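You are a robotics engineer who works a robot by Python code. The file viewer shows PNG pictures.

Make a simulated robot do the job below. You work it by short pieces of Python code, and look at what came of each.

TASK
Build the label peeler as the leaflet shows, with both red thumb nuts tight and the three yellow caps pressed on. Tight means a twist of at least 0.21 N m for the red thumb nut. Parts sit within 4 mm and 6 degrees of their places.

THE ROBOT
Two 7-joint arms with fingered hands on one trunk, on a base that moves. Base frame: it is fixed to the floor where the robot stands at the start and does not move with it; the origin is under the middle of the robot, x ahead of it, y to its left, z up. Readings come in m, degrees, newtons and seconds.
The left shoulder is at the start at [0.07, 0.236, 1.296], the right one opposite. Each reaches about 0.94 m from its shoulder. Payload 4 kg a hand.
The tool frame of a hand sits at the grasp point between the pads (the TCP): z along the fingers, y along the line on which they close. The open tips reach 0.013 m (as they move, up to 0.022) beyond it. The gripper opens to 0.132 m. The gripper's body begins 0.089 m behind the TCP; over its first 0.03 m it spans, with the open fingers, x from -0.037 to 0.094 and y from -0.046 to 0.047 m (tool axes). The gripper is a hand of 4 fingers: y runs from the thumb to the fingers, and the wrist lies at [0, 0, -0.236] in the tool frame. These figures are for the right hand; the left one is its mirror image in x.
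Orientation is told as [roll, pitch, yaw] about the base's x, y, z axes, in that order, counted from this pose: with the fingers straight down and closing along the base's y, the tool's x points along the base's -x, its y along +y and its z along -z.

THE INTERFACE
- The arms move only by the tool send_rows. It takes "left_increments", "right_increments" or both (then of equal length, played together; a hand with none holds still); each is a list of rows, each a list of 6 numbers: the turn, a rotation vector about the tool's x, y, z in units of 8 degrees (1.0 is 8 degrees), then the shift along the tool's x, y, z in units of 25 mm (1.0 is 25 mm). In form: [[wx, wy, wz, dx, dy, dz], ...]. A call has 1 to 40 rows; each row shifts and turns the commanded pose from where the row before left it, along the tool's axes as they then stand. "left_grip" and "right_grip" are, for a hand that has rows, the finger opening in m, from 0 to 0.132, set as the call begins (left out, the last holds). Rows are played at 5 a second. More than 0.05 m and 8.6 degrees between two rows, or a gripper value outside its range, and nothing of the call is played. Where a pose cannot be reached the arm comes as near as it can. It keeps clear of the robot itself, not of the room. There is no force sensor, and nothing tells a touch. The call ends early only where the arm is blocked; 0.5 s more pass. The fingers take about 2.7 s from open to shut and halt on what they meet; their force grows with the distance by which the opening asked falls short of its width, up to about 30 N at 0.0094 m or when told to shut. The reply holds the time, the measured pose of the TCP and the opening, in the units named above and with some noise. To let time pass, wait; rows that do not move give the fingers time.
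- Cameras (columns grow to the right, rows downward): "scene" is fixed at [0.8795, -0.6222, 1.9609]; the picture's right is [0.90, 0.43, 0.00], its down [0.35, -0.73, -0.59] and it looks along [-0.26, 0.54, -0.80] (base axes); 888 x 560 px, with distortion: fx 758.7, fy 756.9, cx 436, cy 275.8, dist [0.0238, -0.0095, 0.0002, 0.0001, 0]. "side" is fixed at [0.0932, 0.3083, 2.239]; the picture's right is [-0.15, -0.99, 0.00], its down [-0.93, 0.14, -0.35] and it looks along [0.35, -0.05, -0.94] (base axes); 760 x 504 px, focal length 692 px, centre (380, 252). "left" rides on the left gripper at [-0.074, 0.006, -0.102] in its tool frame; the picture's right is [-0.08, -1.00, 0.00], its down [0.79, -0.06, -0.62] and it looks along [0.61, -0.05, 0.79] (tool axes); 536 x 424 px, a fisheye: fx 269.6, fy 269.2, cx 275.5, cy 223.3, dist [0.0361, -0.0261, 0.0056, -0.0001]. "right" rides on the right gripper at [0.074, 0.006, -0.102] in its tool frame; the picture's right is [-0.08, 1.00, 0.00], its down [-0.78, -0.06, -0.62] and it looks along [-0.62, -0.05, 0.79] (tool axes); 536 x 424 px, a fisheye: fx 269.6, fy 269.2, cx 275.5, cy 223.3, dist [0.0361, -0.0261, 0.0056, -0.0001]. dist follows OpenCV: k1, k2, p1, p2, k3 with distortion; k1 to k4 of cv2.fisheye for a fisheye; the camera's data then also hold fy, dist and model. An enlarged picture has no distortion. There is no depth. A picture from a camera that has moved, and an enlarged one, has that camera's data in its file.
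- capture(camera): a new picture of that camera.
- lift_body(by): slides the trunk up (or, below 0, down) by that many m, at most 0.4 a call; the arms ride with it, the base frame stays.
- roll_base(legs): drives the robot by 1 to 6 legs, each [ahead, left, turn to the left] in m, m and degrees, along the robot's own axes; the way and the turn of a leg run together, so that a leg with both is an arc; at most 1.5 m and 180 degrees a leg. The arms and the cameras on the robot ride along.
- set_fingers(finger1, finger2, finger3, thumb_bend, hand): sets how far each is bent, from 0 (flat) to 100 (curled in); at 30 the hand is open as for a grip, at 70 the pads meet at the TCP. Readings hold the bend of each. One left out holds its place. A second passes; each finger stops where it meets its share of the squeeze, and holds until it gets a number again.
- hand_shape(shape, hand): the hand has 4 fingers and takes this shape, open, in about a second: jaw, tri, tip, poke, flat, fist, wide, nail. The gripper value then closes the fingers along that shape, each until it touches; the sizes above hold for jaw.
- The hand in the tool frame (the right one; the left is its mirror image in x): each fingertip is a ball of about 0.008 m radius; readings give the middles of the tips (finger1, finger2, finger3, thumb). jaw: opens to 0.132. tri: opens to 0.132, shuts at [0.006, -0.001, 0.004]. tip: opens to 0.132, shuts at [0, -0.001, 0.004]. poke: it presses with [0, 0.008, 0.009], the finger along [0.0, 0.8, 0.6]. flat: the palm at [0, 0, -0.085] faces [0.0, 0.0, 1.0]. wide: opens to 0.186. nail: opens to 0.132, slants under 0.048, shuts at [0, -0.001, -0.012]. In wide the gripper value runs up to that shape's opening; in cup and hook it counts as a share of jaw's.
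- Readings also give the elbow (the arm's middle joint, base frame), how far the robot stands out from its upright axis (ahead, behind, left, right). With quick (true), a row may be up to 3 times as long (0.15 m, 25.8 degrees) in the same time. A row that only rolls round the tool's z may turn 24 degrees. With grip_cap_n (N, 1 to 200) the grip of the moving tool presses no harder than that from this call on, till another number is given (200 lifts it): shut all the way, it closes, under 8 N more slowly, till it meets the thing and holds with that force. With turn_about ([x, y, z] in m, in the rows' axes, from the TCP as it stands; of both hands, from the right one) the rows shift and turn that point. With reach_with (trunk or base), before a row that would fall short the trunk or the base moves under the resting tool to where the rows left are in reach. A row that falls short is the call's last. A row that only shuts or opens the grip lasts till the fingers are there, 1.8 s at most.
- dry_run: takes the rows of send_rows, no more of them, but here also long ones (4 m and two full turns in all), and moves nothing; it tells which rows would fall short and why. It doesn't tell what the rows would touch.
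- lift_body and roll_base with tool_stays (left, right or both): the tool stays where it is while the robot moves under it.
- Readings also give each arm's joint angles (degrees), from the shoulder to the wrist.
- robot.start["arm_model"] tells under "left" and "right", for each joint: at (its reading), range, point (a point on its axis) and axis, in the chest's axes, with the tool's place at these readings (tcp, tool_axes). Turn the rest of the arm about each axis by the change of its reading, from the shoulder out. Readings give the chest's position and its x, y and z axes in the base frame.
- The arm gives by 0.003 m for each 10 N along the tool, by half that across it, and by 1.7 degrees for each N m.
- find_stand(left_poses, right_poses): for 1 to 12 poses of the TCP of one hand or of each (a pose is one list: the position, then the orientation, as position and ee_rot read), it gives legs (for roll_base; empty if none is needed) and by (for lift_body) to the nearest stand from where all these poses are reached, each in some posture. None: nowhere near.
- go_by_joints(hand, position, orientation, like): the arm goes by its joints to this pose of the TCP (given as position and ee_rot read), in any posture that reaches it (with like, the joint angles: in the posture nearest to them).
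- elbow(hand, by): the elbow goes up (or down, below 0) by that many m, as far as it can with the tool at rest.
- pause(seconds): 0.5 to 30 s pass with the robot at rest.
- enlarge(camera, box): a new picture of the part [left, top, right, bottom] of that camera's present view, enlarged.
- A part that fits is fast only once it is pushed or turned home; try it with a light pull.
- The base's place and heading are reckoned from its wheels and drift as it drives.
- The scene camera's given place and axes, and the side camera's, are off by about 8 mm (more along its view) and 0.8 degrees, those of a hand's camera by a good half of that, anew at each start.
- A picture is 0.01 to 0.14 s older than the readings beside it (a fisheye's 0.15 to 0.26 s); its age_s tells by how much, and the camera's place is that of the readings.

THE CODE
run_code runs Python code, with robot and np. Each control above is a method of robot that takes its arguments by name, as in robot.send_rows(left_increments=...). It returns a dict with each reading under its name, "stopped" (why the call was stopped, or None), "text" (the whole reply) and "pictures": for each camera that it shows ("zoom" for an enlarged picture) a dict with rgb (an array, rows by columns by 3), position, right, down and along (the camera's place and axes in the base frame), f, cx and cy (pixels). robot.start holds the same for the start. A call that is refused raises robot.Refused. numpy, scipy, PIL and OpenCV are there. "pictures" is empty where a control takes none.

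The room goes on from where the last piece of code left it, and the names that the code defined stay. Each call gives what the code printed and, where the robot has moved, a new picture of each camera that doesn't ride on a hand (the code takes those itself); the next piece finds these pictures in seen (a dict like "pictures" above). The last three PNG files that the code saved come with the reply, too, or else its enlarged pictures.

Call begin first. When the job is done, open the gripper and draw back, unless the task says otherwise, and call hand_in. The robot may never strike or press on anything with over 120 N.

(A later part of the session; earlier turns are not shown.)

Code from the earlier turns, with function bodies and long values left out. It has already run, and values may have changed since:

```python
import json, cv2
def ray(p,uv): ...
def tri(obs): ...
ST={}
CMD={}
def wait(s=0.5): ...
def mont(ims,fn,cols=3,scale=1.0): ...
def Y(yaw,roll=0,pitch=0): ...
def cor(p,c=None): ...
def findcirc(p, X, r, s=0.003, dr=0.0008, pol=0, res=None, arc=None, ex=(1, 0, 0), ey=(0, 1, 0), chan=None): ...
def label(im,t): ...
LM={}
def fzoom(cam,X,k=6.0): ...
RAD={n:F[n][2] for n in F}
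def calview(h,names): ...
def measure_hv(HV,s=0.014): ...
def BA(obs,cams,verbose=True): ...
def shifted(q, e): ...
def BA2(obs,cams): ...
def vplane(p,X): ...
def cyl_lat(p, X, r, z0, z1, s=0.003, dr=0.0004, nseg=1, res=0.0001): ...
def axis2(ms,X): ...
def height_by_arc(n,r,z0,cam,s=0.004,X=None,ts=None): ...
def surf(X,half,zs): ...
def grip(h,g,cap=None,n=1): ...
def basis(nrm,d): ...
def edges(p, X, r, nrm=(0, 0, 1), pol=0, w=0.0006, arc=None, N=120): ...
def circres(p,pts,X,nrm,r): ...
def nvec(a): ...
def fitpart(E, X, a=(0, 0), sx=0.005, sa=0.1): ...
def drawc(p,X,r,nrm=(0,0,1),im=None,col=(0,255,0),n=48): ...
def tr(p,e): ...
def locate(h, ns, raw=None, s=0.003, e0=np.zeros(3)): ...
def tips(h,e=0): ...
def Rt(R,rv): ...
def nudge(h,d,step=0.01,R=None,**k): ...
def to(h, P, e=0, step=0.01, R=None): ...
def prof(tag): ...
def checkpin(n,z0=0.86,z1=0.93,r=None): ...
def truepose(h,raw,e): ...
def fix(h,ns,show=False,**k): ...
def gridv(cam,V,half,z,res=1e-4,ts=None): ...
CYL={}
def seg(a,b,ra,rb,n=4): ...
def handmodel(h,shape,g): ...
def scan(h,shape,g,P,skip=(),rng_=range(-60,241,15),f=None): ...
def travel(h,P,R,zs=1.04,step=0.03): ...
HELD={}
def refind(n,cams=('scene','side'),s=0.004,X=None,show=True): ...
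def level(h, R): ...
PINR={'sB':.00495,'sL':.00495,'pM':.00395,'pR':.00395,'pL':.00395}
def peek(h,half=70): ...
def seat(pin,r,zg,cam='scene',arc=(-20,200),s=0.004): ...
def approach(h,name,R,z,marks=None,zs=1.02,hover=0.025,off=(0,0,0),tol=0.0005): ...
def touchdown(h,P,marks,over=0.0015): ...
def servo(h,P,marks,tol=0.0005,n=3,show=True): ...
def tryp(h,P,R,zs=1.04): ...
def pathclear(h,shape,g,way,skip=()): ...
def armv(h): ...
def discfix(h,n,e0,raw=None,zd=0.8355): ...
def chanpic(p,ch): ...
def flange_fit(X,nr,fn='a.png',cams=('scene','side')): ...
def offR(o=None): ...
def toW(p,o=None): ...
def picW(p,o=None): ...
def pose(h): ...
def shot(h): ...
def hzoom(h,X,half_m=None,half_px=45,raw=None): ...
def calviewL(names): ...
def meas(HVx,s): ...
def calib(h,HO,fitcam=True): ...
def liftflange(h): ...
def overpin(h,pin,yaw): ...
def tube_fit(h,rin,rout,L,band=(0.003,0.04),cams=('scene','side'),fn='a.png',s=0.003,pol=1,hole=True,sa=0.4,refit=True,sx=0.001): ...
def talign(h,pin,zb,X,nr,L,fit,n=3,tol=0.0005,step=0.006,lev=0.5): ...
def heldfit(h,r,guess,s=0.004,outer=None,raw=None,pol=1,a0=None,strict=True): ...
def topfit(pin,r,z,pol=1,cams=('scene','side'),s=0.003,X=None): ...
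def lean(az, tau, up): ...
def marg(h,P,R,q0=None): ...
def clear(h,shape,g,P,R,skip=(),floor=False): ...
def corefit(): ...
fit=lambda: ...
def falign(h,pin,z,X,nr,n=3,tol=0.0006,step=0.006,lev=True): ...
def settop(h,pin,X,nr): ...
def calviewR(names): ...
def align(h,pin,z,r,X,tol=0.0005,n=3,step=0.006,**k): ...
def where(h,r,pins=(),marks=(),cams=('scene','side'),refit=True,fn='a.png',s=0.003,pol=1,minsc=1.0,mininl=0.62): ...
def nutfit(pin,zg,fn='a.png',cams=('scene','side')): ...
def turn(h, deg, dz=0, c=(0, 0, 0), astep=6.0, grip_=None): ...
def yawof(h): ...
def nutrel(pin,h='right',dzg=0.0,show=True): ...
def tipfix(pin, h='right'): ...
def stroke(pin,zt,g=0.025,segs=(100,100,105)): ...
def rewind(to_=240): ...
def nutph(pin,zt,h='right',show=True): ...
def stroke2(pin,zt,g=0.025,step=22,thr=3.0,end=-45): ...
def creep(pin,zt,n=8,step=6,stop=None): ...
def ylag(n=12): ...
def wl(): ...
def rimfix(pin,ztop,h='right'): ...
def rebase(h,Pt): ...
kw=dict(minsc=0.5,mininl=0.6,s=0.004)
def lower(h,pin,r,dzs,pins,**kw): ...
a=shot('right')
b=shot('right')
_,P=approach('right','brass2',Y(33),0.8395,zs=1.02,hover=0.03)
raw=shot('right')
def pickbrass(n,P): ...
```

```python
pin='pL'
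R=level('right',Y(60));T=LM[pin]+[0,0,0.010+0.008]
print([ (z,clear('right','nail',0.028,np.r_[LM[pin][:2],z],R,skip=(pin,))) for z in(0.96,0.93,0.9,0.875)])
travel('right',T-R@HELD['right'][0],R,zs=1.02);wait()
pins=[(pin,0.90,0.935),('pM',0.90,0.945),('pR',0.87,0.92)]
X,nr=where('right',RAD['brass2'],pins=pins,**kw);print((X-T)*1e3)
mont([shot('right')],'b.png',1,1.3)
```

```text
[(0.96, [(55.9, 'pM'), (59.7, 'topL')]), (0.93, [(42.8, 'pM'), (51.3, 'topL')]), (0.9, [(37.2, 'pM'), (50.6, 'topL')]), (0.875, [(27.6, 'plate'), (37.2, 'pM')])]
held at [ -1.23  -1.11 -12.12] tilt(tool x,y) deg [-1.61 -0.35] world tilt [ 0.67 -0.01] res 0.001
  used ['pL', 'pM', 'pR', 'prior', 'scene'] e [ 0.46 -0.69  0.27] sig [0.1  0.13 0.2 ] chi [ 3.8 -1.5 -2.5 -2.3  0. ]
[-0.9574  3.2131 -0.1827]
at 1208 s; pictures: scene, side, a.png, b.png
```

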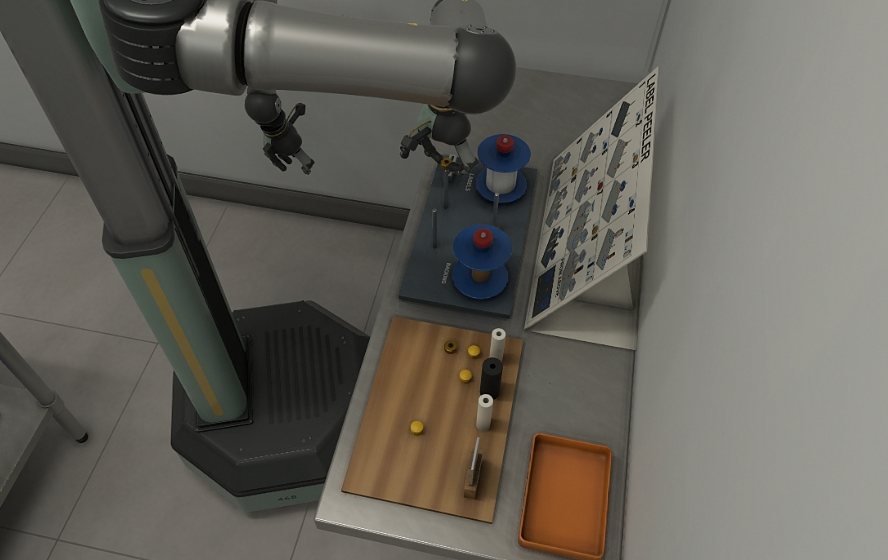

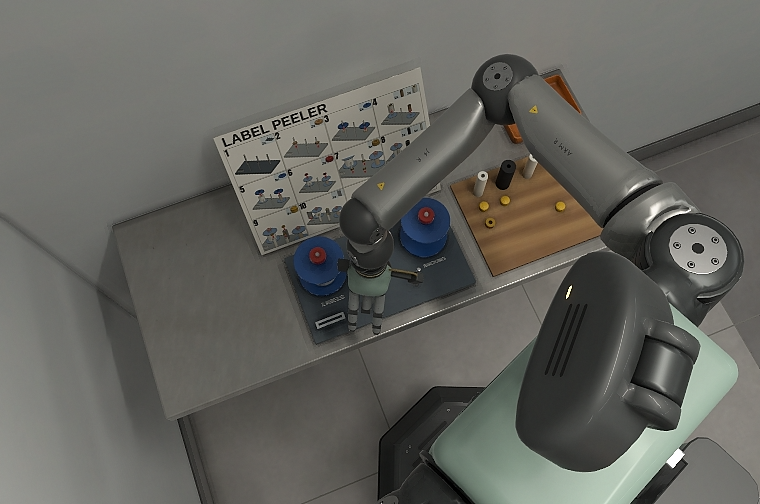

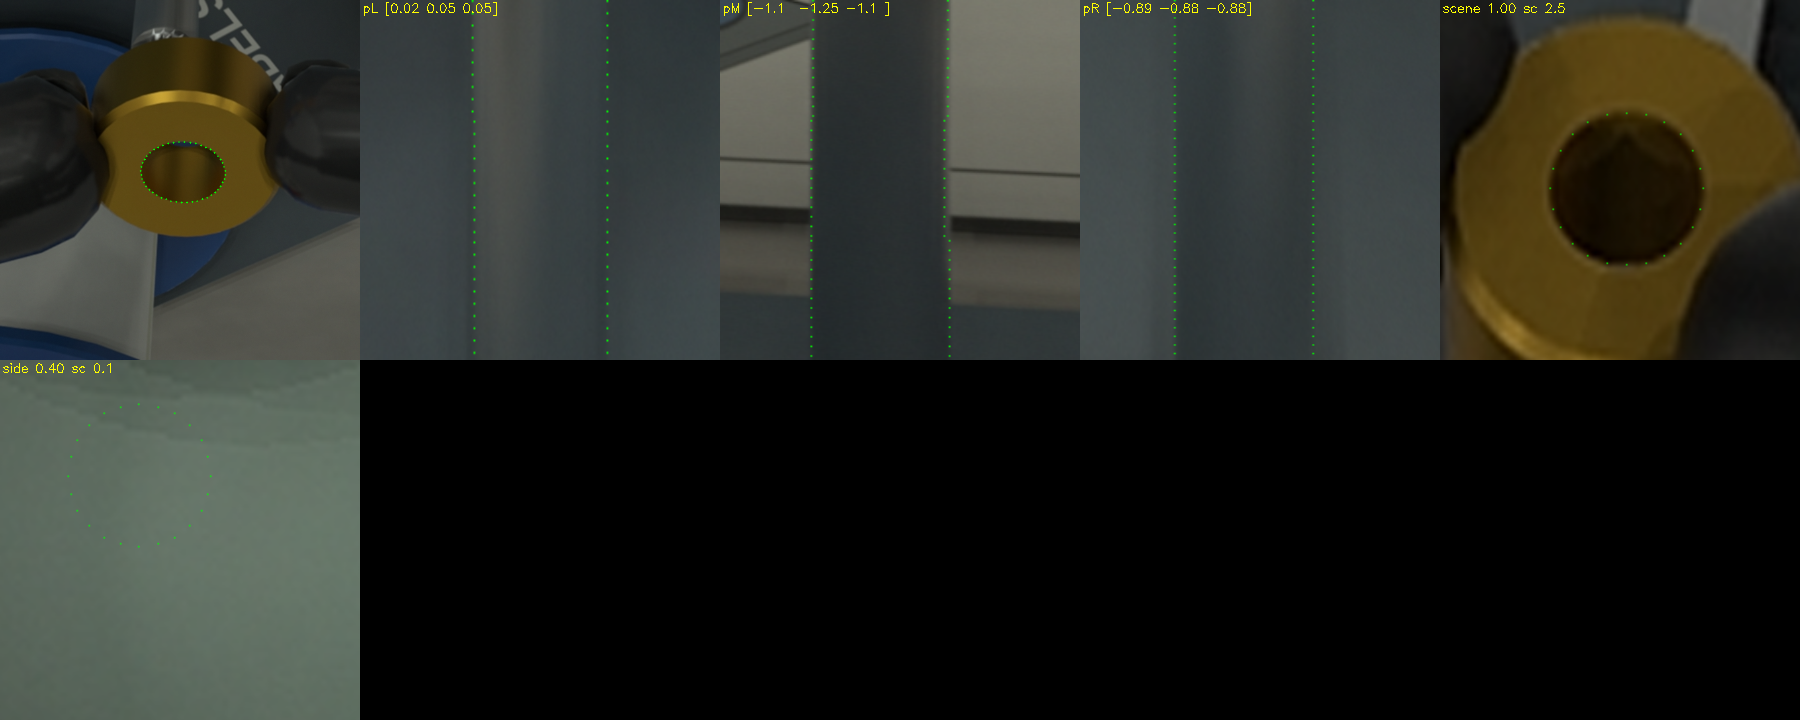

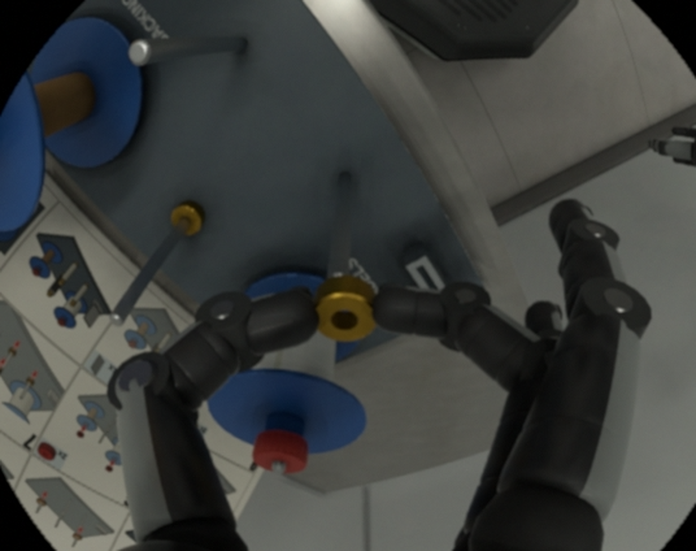

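```python
def where(h,r,pins=(),marks=(),cams=('scene','side'),refit=True,fn='a.png',s=0.003,pol=1,minsc=1.0,mininl=0.62,X0t=None):
    raw=shot(h);vis=[]
    if refit: vis.append(cv2.resize(heldfit(h,r,HELD[h][0],s=0.002,raw=raw,a0=HELD[h][1],pol=pol),(300,300)))
    P,R=truepose(h,raw,0);X0=P+R@HELD[h][0];nr=R@HELD[h][1];A=[np.diag([1/0.0012]*3+[1/np.radians(0.2)]*3)];b=[np.zeros(6)];tags=['prior']*3
    for n,z0,z1 in pins:
        Q=np.r_[LM[n][:2],(z0+z1)/2];z=cor(hzoom(h,Q,raw=raw));ex,o,v=cyl_lat(z,LM[n],PINR[n],z0,z1,s=0.004,dr=0.0002,nseg=3)
        good=np.ptp(o[:,1])<3e-4;vis.append(label(cv2.resize(v,(300,300)),'%s %s'%(n,np.round(o[:,1]*1e3,2))))
        if good: A.append(np.r_[ex,np.cross(Q-X0,ex)][None]/1.5e-4);b.append([-np.median(o[:,1])/1.5e-4]);tags.append(n)
    for cam in cams:
        t=cor(fzoom(cam,X0));ex,ey=basis(nr,X0-t['position']);o=findcirc(t,X0,r-4e-5,s=s,dr=0.00015,pol=pol,ex=ex,ey=ey)
        vis.append(label(cv2.resize(o['vis'],(300,300)),'%s %.2f sc %.1f'%(cam,o['inl'],o['score'])))
        if o['inl']>mininl and o['score']>minsc:
            d=ray(t,o['uv']);u=np.cross(d,[0,0,1]);u/=np.linalg.norm(u);w=np.cross(d,u);M=np.stack([u,w]);A.append(np.c_[M,np.zeros((2,3))]/1.2e-4);b.append(M@(o['X']-X0)/1.2e-4);tags+=[cam]*2
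    A=np.concatenate(A);b=np.concatenate(b);d=np.linalg.lstsq(A,b,rcond=None)[0];sg=np.sqrt(np.diag(np.linalg.inv(A.T@A)))
    print('  used',sorted(set(tags)),'e',np.round(d[:3]*1e3,2),'rot',np.round(np.degrees(d[3:]),2),'sig',np.round(sg[:3]*1e3,2),'chi',np.round((A@d-b)[6:],1))
    if fn: mont(vis,fn,6)
    return X0+d[:3],nr
X,nr=where('right',RAD['brass2'],pins=pins,**kw);print((X-T)*1e3)
X=align('right',pin,LM[pin][2]+0.012,RAD['brass2'],X,tol=0.0004,pins=pins,**kw)
```

```text
held at [ -1.27  -1.12 -12.07] tilt(tool x,y) deg [-1.56 -0.34] world tilt [ 0.65 -0.06] res 0.001
  used ['pL', 'pM', 'pR', 'prior', 'scene'] e [ 0.32 -0.14 -0.27] rot [-0.13  0.29 -0.45] sig [0.13 0.25 0.3 ] chi [ 1.3 -0.7 -0.4 -1.  -0. ]
[-1.0743  3.8085 -0.7719]
held at [ -1.14  -1.1  -12.22] tilt(tool x,y) deg [-1.6 -0.3] world tilt [0.7  0.09] res 0.001
  used ['pM', 'pR', 'prior', 'scene'] e [ 0.47 -0.87 -0.38] rot [-0.18  0.18 -0.02] sig [0.17 0.32 0.39] chi [ 0.6 -1.  -0.6 -0. ]
off [ 0.93 -1.89 -0.3 ] z 0.9639
held at [ -1.21  -1.11 -12.14] tilt(tool x,y) deg [-1.55 -0.31] world tilt [0.68 0.09] res 0.001
  used ['pM', 'pR', 'prior', 'scene'] e [ 0.28 -0.71 -0.39] rot [-0.13  0.14 -0.03] sig [0.17 0.33 0.39] chi [ 0.4 -0.7 -0.4 -0. ]
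off [-0.09 -0.15  0.07] z 0.9643
at 1211 s; pictures: scene, side, a.png
```

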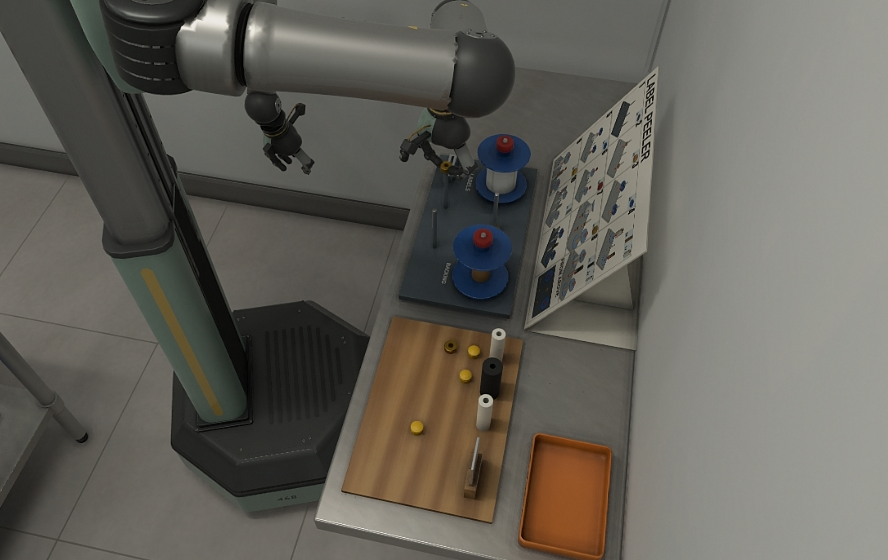

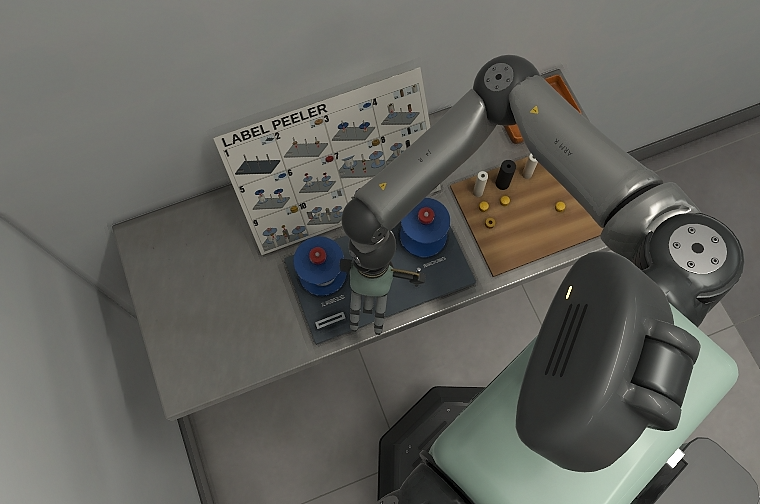

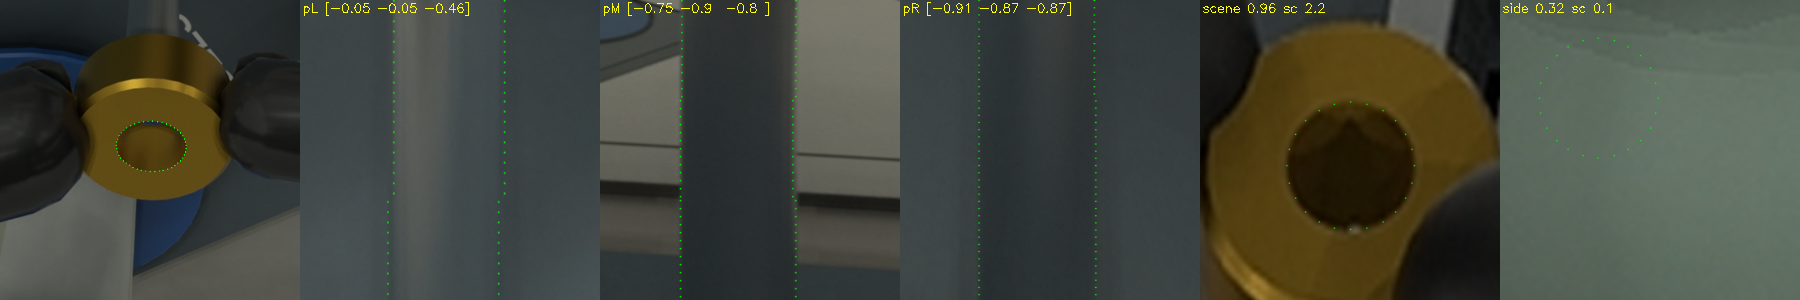

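```python
nudge('right',[0.0002,0,0])
pins=[(pin,0.91,0.928),('pM',0.90,0.945),('pR',0.87,0.92)]
X,ok=lower('right',pin,RAD['brass2'],(0.004,0.004),pins,**kw)
```

```text
held at [ -1.19  -1.13 -12.27] tilt(tool x,y) deg [-2.56  0.6 ] world tilt [0.02 1.28] res 0.001
  used ['pL', 'pM', 'pR', 'prior', 'scene'] e [-1.76  0.37  0.32] rot [-0.17  0.28 -0.25] sig [0.12 0.23 0.29] chi [ 0.9  0.  -0.9 -0.9  0. ]
    [-0.52  0.36  7.71]
held at [ -1.5   -1.14 -11.87] tilt(tool x,y) deg [-1.23 -0.16] world tilt [ 0.42 -0.19] res 0.002
  used ['pL', 'pM', 'pR', 'prior', 'scene'] e [-1.57 -0.13 -0.02] rot [-0.11  0.2  -0.25] sig [0.12 0.23 0.29] chi [ 0.9 -0.2 -0.5 -0.7 -0. ]
    [-0.28 -0.52  5.51]
at 1214 s; pictures: scene, side, a.png
```

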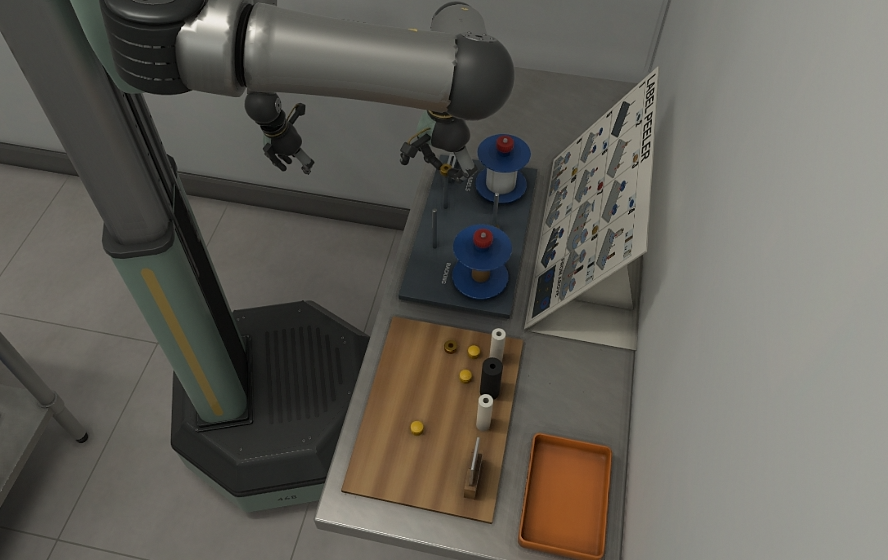

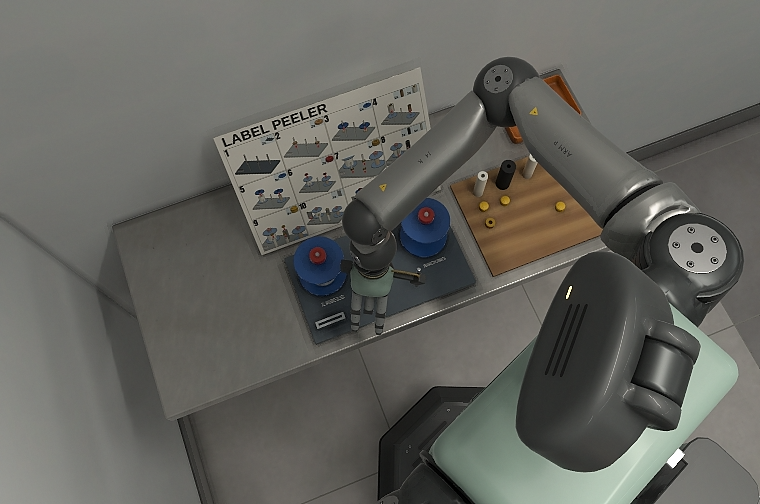

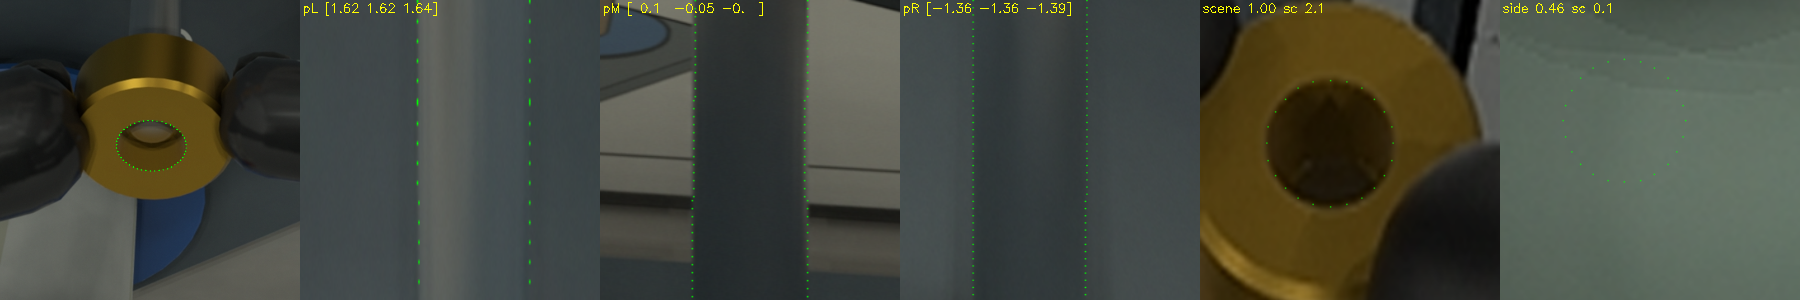

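```python
nudge('right',[0.0002,0.0003,-0.012],step=0.003);wait();a=shot('right');print(ST['right_finger_gap'],pose('right')[0])
nudge('right',[0,0,-0.057],step=0.006);wait();b=shot('right');print(ST['right_finger_gap'],pose('right')[0],pose('right')[0]-CMD['right'][0])
grip('right',0.028,n=2);wait();c=shot('right')
nudge('right',[0,0,0.11],step=0.015);wait()
CYL['spL']=(LM['pL'][:2],0.011,0.8495,0.8595)
for n in['brass1']:
    P=np.r_[LM[n][:2],0.840];r=[(clear('right','nail',0.028,P,Y(y),skip=(n,))[0],y) for y in range(-70,246,3)];r.sort(reverse=True);print(n,r[:8])
mont([a,b,c],'a.png',3,1.0)
```

```text
0.0158 [0.4905 0.2656 0.9341]
0.0158 [0.4898 0.2652 0.8776] [-0.0013  0.0006  0.0022]
brass1 [((8.0, 'white1'), 158), ((8.0, 'cap1'), 128), ((7.5, 'black'), 155), ((7.0, 'black'), 131), ((6.3, 'cap1'), 125), ((6.1, 'black'), 152), ((5.8, 'white1'), 161), ((5.7, 'black'), 134)]
at 1224 s; pictures: scene, side, a.png
```

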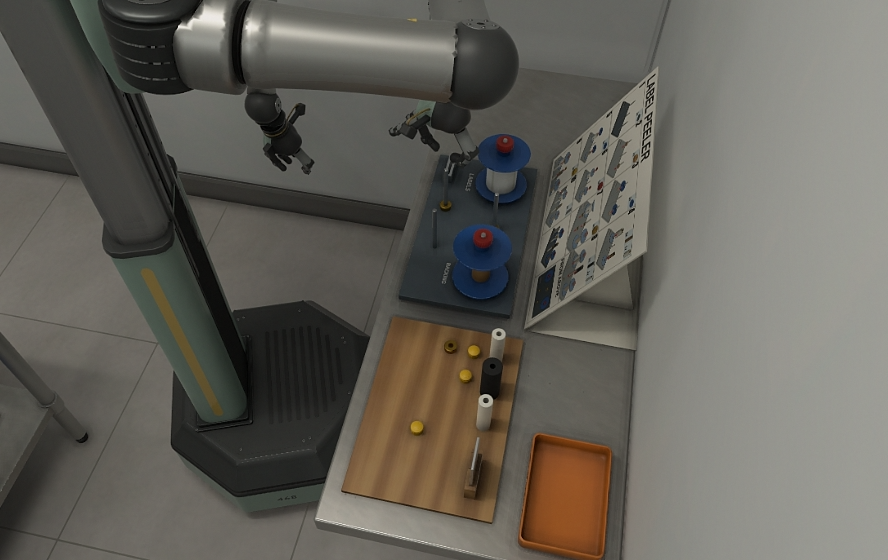

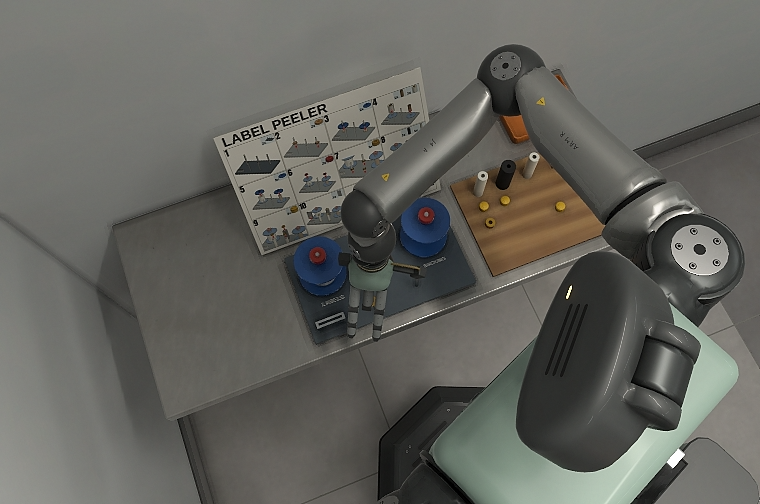

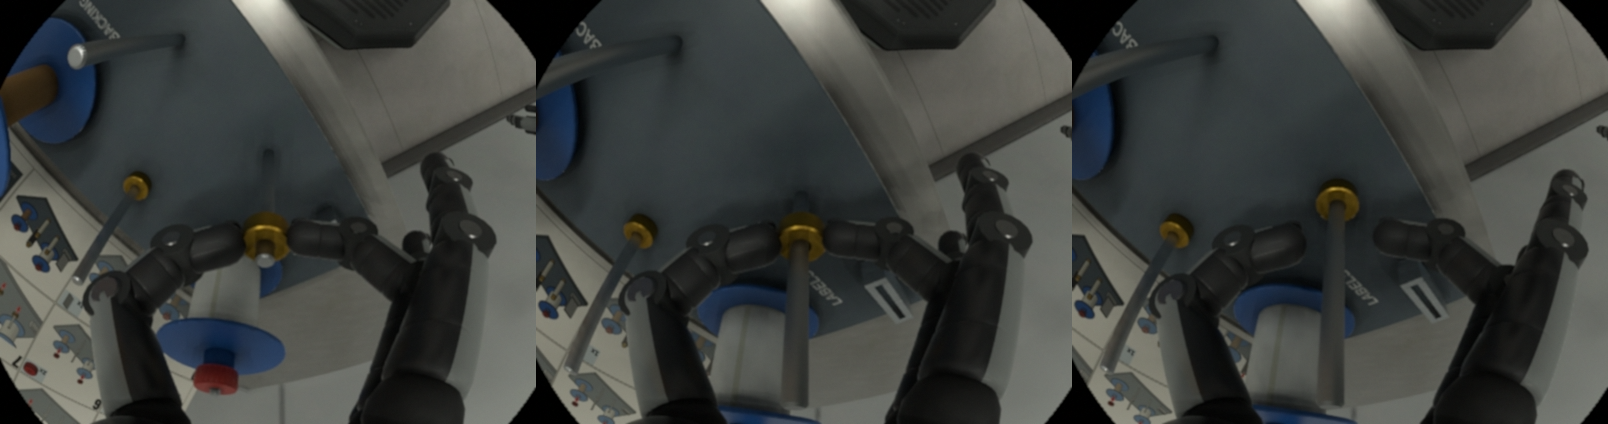

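```python
_,P=approach('right','brass1',Y(128),0.8395,zs=1.02,hover=0.03)
raw=shot('right');mont([raw['rgb'],hzoom('right',LM['brass1'],half_px=110,raw=raw)['rgb']],'a.png',2)
```

```text
off mm [-1.09  0.12  0.01] true-cmd [-4.4  2.  -1.6]
  off mm [ 0.2  -0.57  0.49] true-cmd [-4.2  1.4 -1.1]
  off mm [ 0.56  0.96 -0.44] true-cmd [-3.7  2.4 -1.5]
at 1232 s; pictures: scene, side, a.png
```

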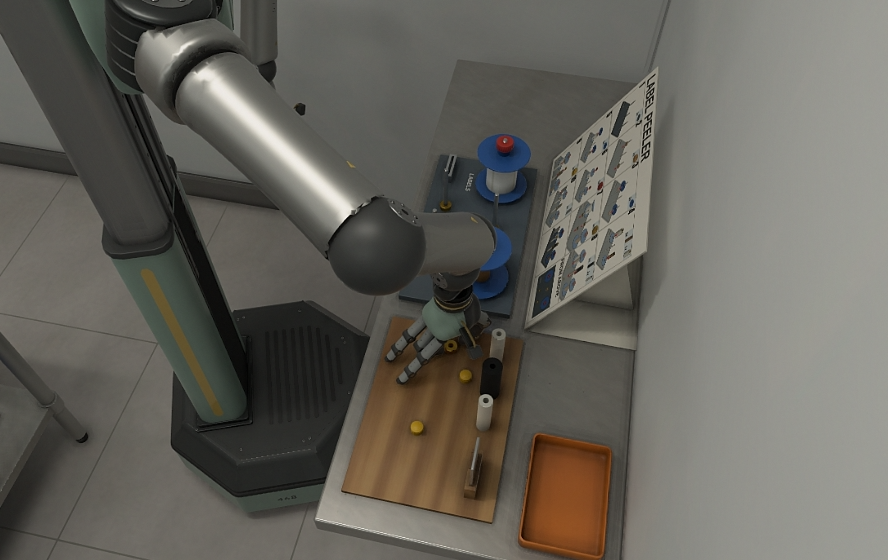

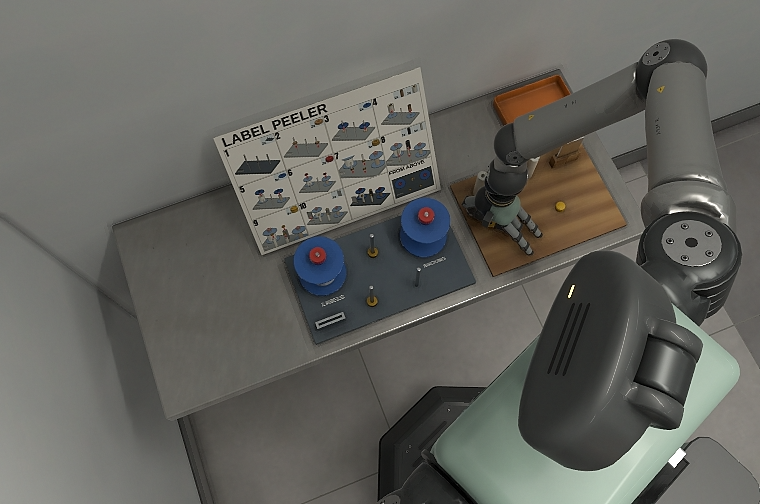

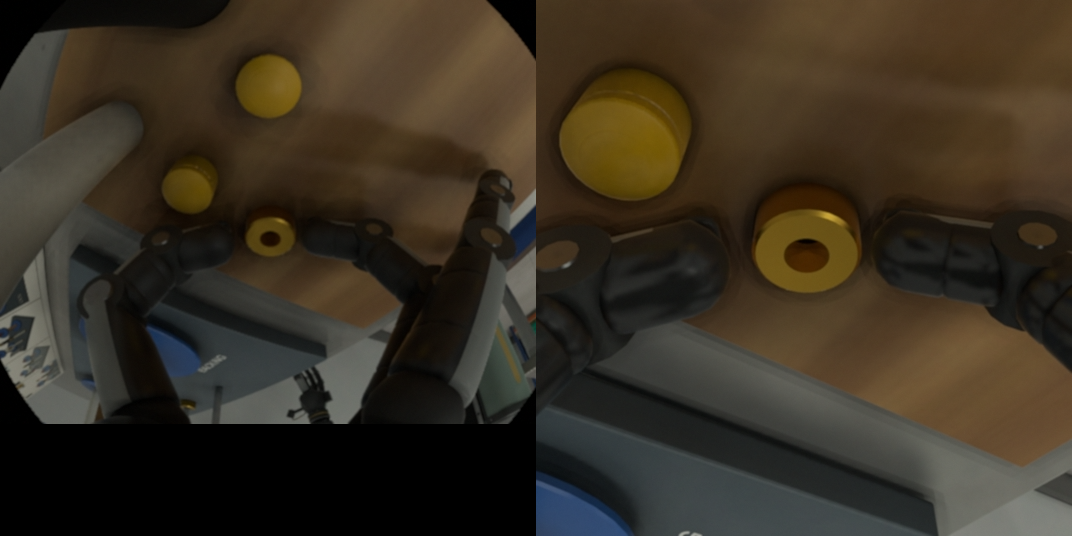

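```python
pickbrass('brass1',P)
pin='pR'
R=level('right',Y(118));T=LM[pin]+[0,0,0.010+0.008]
print([ (z,clear('right','nail',0.028,np.r_[LM[pin][:2],z],R,skip=(pin,))) for z in(0.96,0.93,0.9,0.875)])
assert abs(HELD['right'][0][2]+0.0125)<0.002
travel('right',T-R@HELD['right'][0],R,zs=1.02);wait()
pins=[(pin,0.915,0.935),('pM',0.90,0.945),('pL',0.92,0.945)]
X,nr=where('right',RAD['brass1'],pins=pins,**kw);print((X-T)*1e3)
mont([shot('right')],'b.png',1,1.3)
```

```text
e [-0.84 -0.65 -0.59] res 0.011 ['brass1'] true-cmd [-4.39  2.61 -0.67] [ 0.07  0.18 -0.38]
  at [-0.44  0.8  -0.15]
0.0154
0.0158
held at [  0.53  -1.04 -12.61] tilt(tool x,y) deg [-0.33  0.44] world tilt [-0.36 -0.09] res 0.000
[(0.96, [(45.7, 'topB'), (63.0, 'pM')]), (0.93, [(34.9, 'topB'), (49.8, 'pM')]), (0.9, [(32.3, 'topB'), (38.7, 'nutB')]), (0.875, [(21.2, 'topB'), (27.5, 'plate')])]
held at [  9.05  -3.48 -19.9 ] tilt(tool x,y) deg [3.   9.38] world tilt [-4.65 -8.46] res 0.135
Traceback (most recent call last):
  File "code139", line 8, in <module>
    X,nr=where('right',RAD['brass1'],pins=pins,**kw);print((X-T)*1e3)
         ~~~~~^^^^^^^^^^^^^^^^^^^^^^^^^^^^^^^^^^^^^^
  File "code135", line 3, in where
    if refit: vis.append(cv2.resize(heldfit(h,r,HELD[h][0],s=0.002,raw=raw,a0=HELD[h][1],pol=pol),(300,300)))
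                                    ~~~~~~~^^^^^^^^^^^^^^^^^^^^^^^^^^^^^^^^^^^^^^^^^^^^^^^^^^^^^^
  File "code65", line 18, in heldfit
    if m>0.02 and strict: mont([vis],'fail.png');raise RuntimeError('bad held fit')
                                                 ^^^^^^^^^^^^^^^^^^^^^^^^^^^^^^^^^^
RuntimeError: bad held fit
at 1242 s; pictures: scene, side, a.png, fail.png
```

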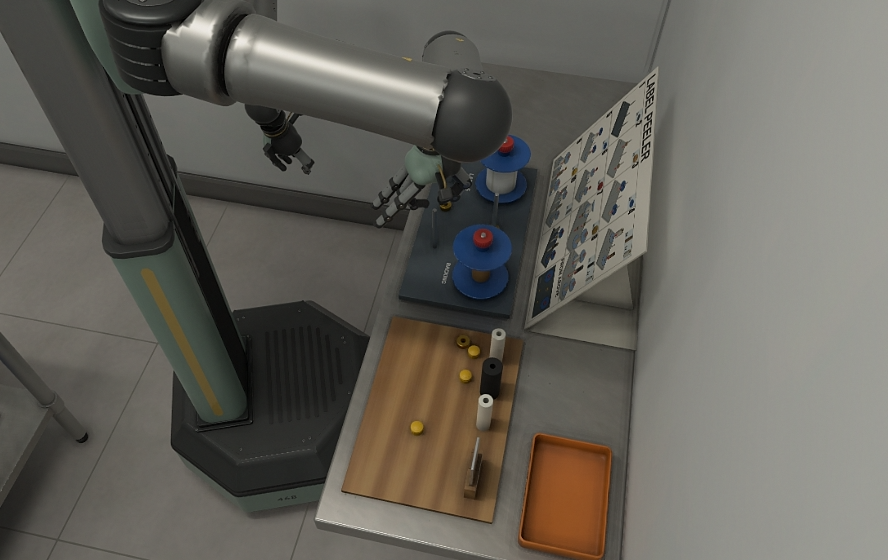

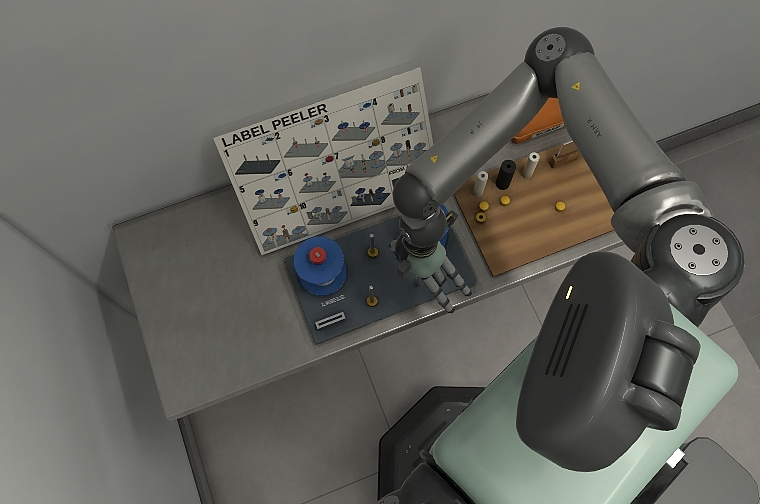

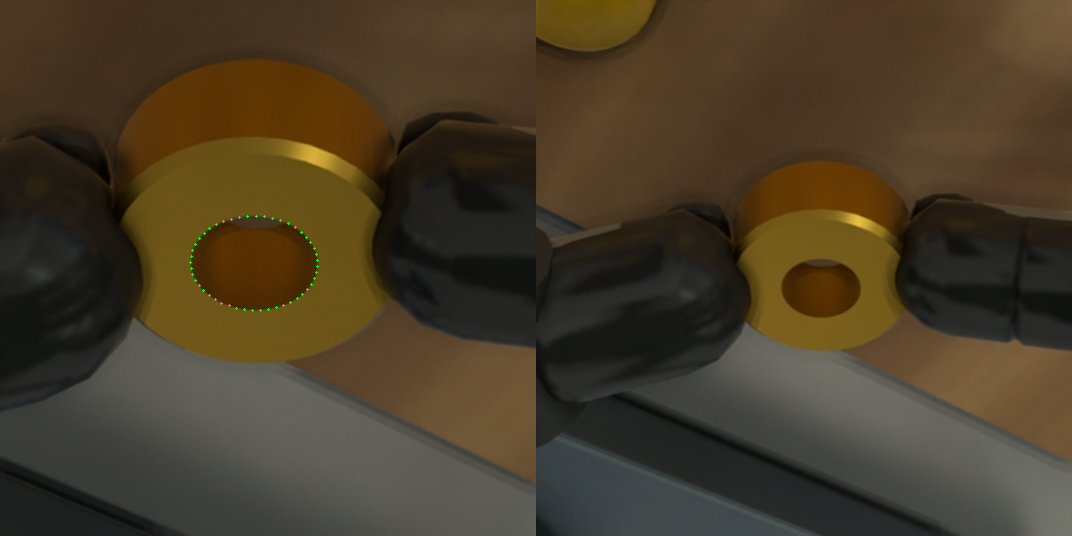

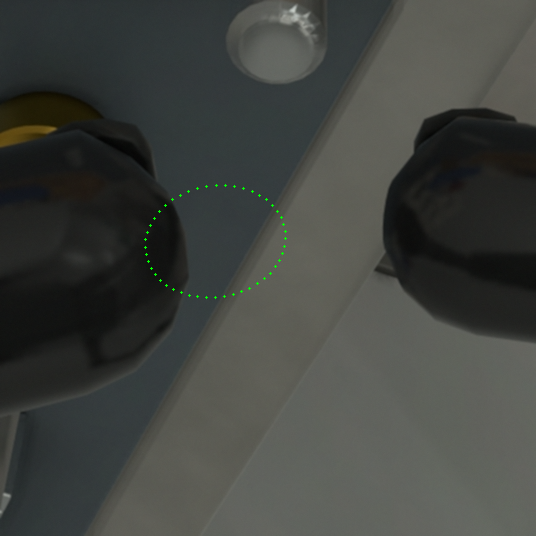

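```python
ims=[];ob=[]
Xg=np.array([0.645,0.005,0.8513])
for c in('scene','side'):
    t=cor(fzoom(c,Xg));ims.append(t['rgb'])
    o=findcirc(t,Xg,RAD['brass1'],s=0.012,dr=0.0002,pol=1);print(c,o['X'],o['inl'],o['r']);ob.append((t,o['uv']));ims.append(o['vis'])
print(tri(ob))
for n in['white1','black','white2']: refind(n)
mont(ims,'a.png',2)
```

```text
scene [0.6388 0.0017 0.8513] 1.0 0.0045311058332713535
side [0.6388 0.0017 0.8513] 1.0 0.004490819773219934
(array([0.6388, 0.0017, 0.8513]), [np.float64(0.0), np.float64(0.0)])
white1 scene [-0.04  0.01  0.  ] 1.0
white1 side [-0.09 -0.    0.  ] 1.0
black scene [ 0.03 -0.06  0.  ] 1.0
black side [-0.08 -0.01  0.  ] 1.0
white2 scene [ 0.05 -0.04  0.  ] 1.0
white2 side [-0.08  0.    0.  ] 1.0
at 1242 s; pictures: a.png
```

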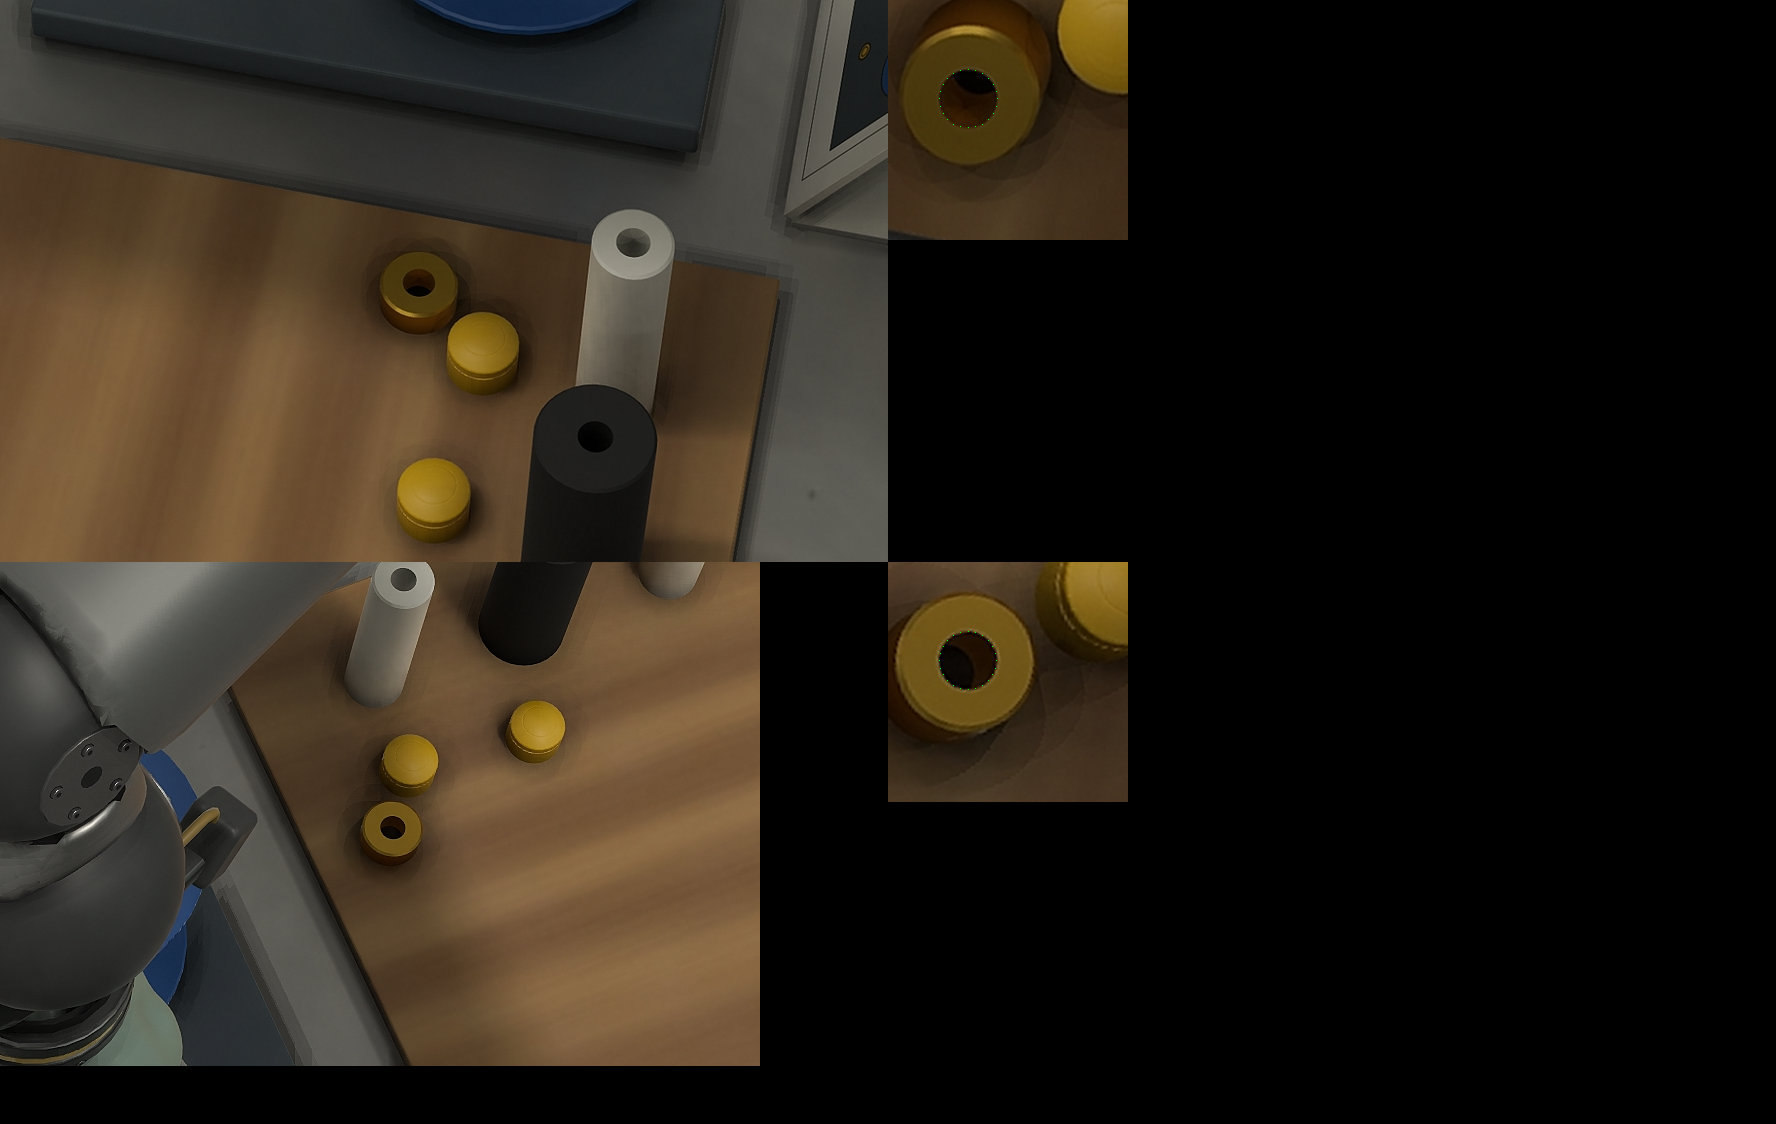

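```python
LM['brass1']=np.array([0.6388,0.0017,0.8513]);CYL['brass1']=(LM['brass1'][:2],0.011,0.8413,0.8513)
def capxy(X,z0,z1,r=0.01,cams=('scene','side'),s=0.003):
    A=[];b=[];vis=[]
    for c in cams:
        t=cor(fzoom(c,np.r_[X[:2],(z0+z1)/2]));ex,o,v=cyl_lat(t,X,r,z0,z1,s=s,dr=0.0006,nseg=2);A.append(ex[:2]);b.append(o[:,1].mean());vis.append(cv2.resize(v,(360,200)));print('  ',c,np.round(o[:,1:]*1e3,2).tolist())
    return X[:2]+np.linalg.solve(A,b),vis
V=[]
for n in['cap1','cap2','cap3']:
    c,v=capxy(LM[n],0.843,0.852);print(n,c,(c-LM[n][:2])*1e3);V+=v
mont(V,'a.png',2)
P=np.r_[LM['brass1'][:2],0.839];r=[(clear('right','nail',0.028,P,Y(y),skip=('brass1',))[0],y) for y in range(-70,246,3)];r.sort(reverse=True);print(r[:12])
scan('right','nail',0.028,P,skip=('brass1','white1','black'),rng_=range(110,190,5))
```

```text
scene [[-0.05, 9.95], [-0.05, 9.95]]
   side [[0.0, 10.0], [0.0, 10.0]]
cap1 [ 0.6633 -0.0103] [-0.0645  0.0361]
   scene [[0.0, 10.0], [-0.1, 10.0]]
   side [[0.0, 10.0], [-0.3, 9.7]]
cap2 [ 0.6684 -0.0586] [-0.1477  0.2724]
   scene [[0.0, 10.0], [-0.02, 9.98]]
   side [[0.0, 9.9], [-0.35, 9.65]]
cap3 [ 0.6335 -0.1738] [-0.2426  0.4519]
[((7.1, 'cap1'), 113), ((6.7, 'white1'), 146), ((6.1, 'black'), 143), ((6.1, 'black'), 116), ((5.9, 'cap1'), 110), ((5.2, 'white1'), 149), ((4.8, 'cap1'), 107), ((4.5, 'black'), 140), ((4.5, 'black'), 119), ((4.0, 'white1'), 176), ((4.0, 'cap1'), 179), ((3.9, 'white1'), 152)]
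110: 5.9 cap1 | 115: 7.8 cap1 | 120: 9.6 cap1 | 125: 11.4 cap1 | 130: 13.1 cap1 | 135: 14.8 cap1 | 140: 16.4 cap1 | 145: 15.6 cap1 | 150: 14.1 cap1 | 155: 12.4 cap1 | 160: 10.8 cap1 | 165: 9.0 cap1 | 170: 7.3 cap1 | 175: 5.5 cap1 | 180: 3.6 cap1 | 185: 1.8 cap1
at 1242 s; pictures: a.png
```

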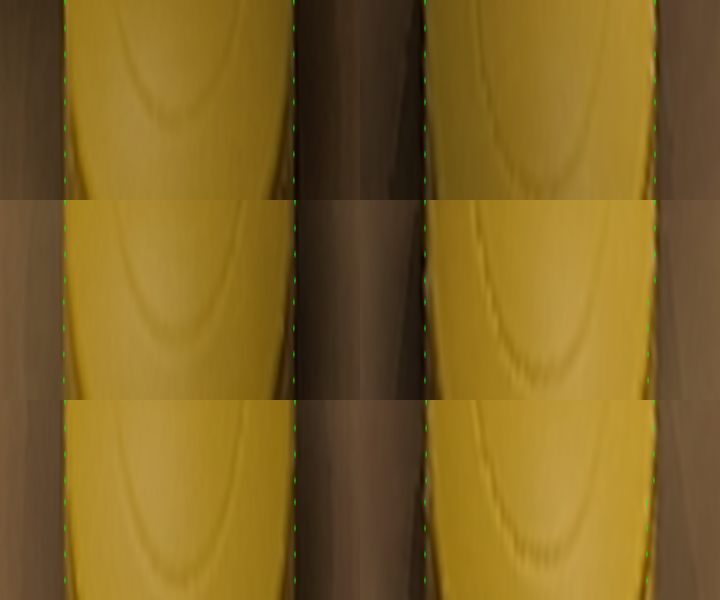

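```python
grip('right',0.028)
_,P=approach('right','brass1',Y(144),0.8395,zs=1.02,hover=0.03)
raw=shot('right');mont([raw['rgb'],hzoom('right',LM['brass1'],half_px=110,raw=raw)['rgb'],fzoom('scene',np.array([0.70,-0.025,0.93]))['rgb']],'a.png',3)
```

```text
off mm [-1.21  1.12 -0.17] true-cmd [-5.1  1.4 -1.4]
  off mm [ 0.55 -0.31  0.08] true-cmd [-4.6  1.1 -1.3]
  off mm [ 0.48 -0.2   0.13] true-cmd [-4.1  0.9 -1.2]
at 1251 s; pictures: scene, side
```

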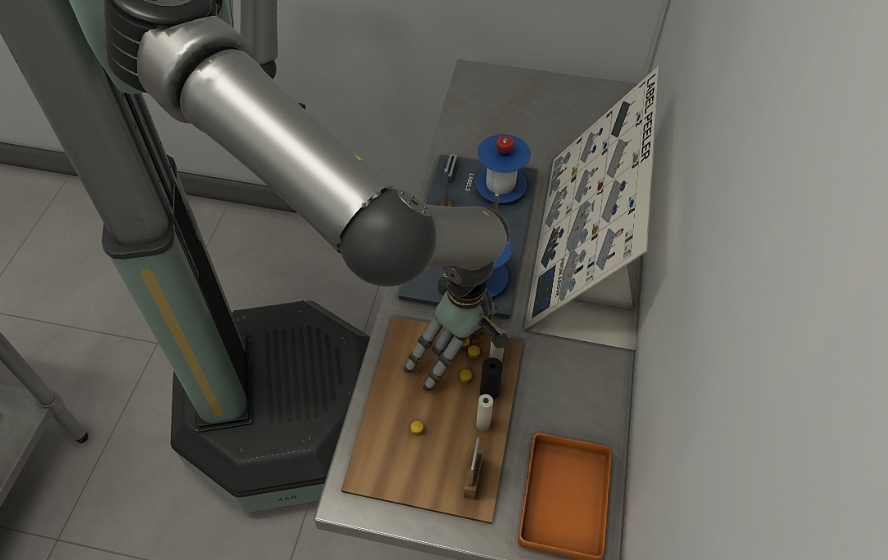

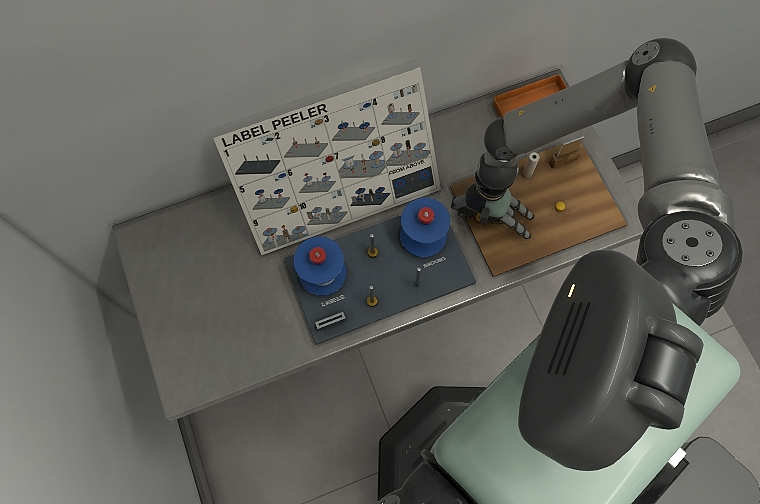

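```python
raw=shot('right');mont([raw['rgb'],hzoom('right',LM['brass1'],half_px=110,raw=raw)['rgb']],'c1.png',2)
mont([fzoom('scene',np.array([0.70,-0.025,0.93]))['rgb']],'c2.png',1)
```

```text
at 1251 s; pictures: c1.png, c2.png
```

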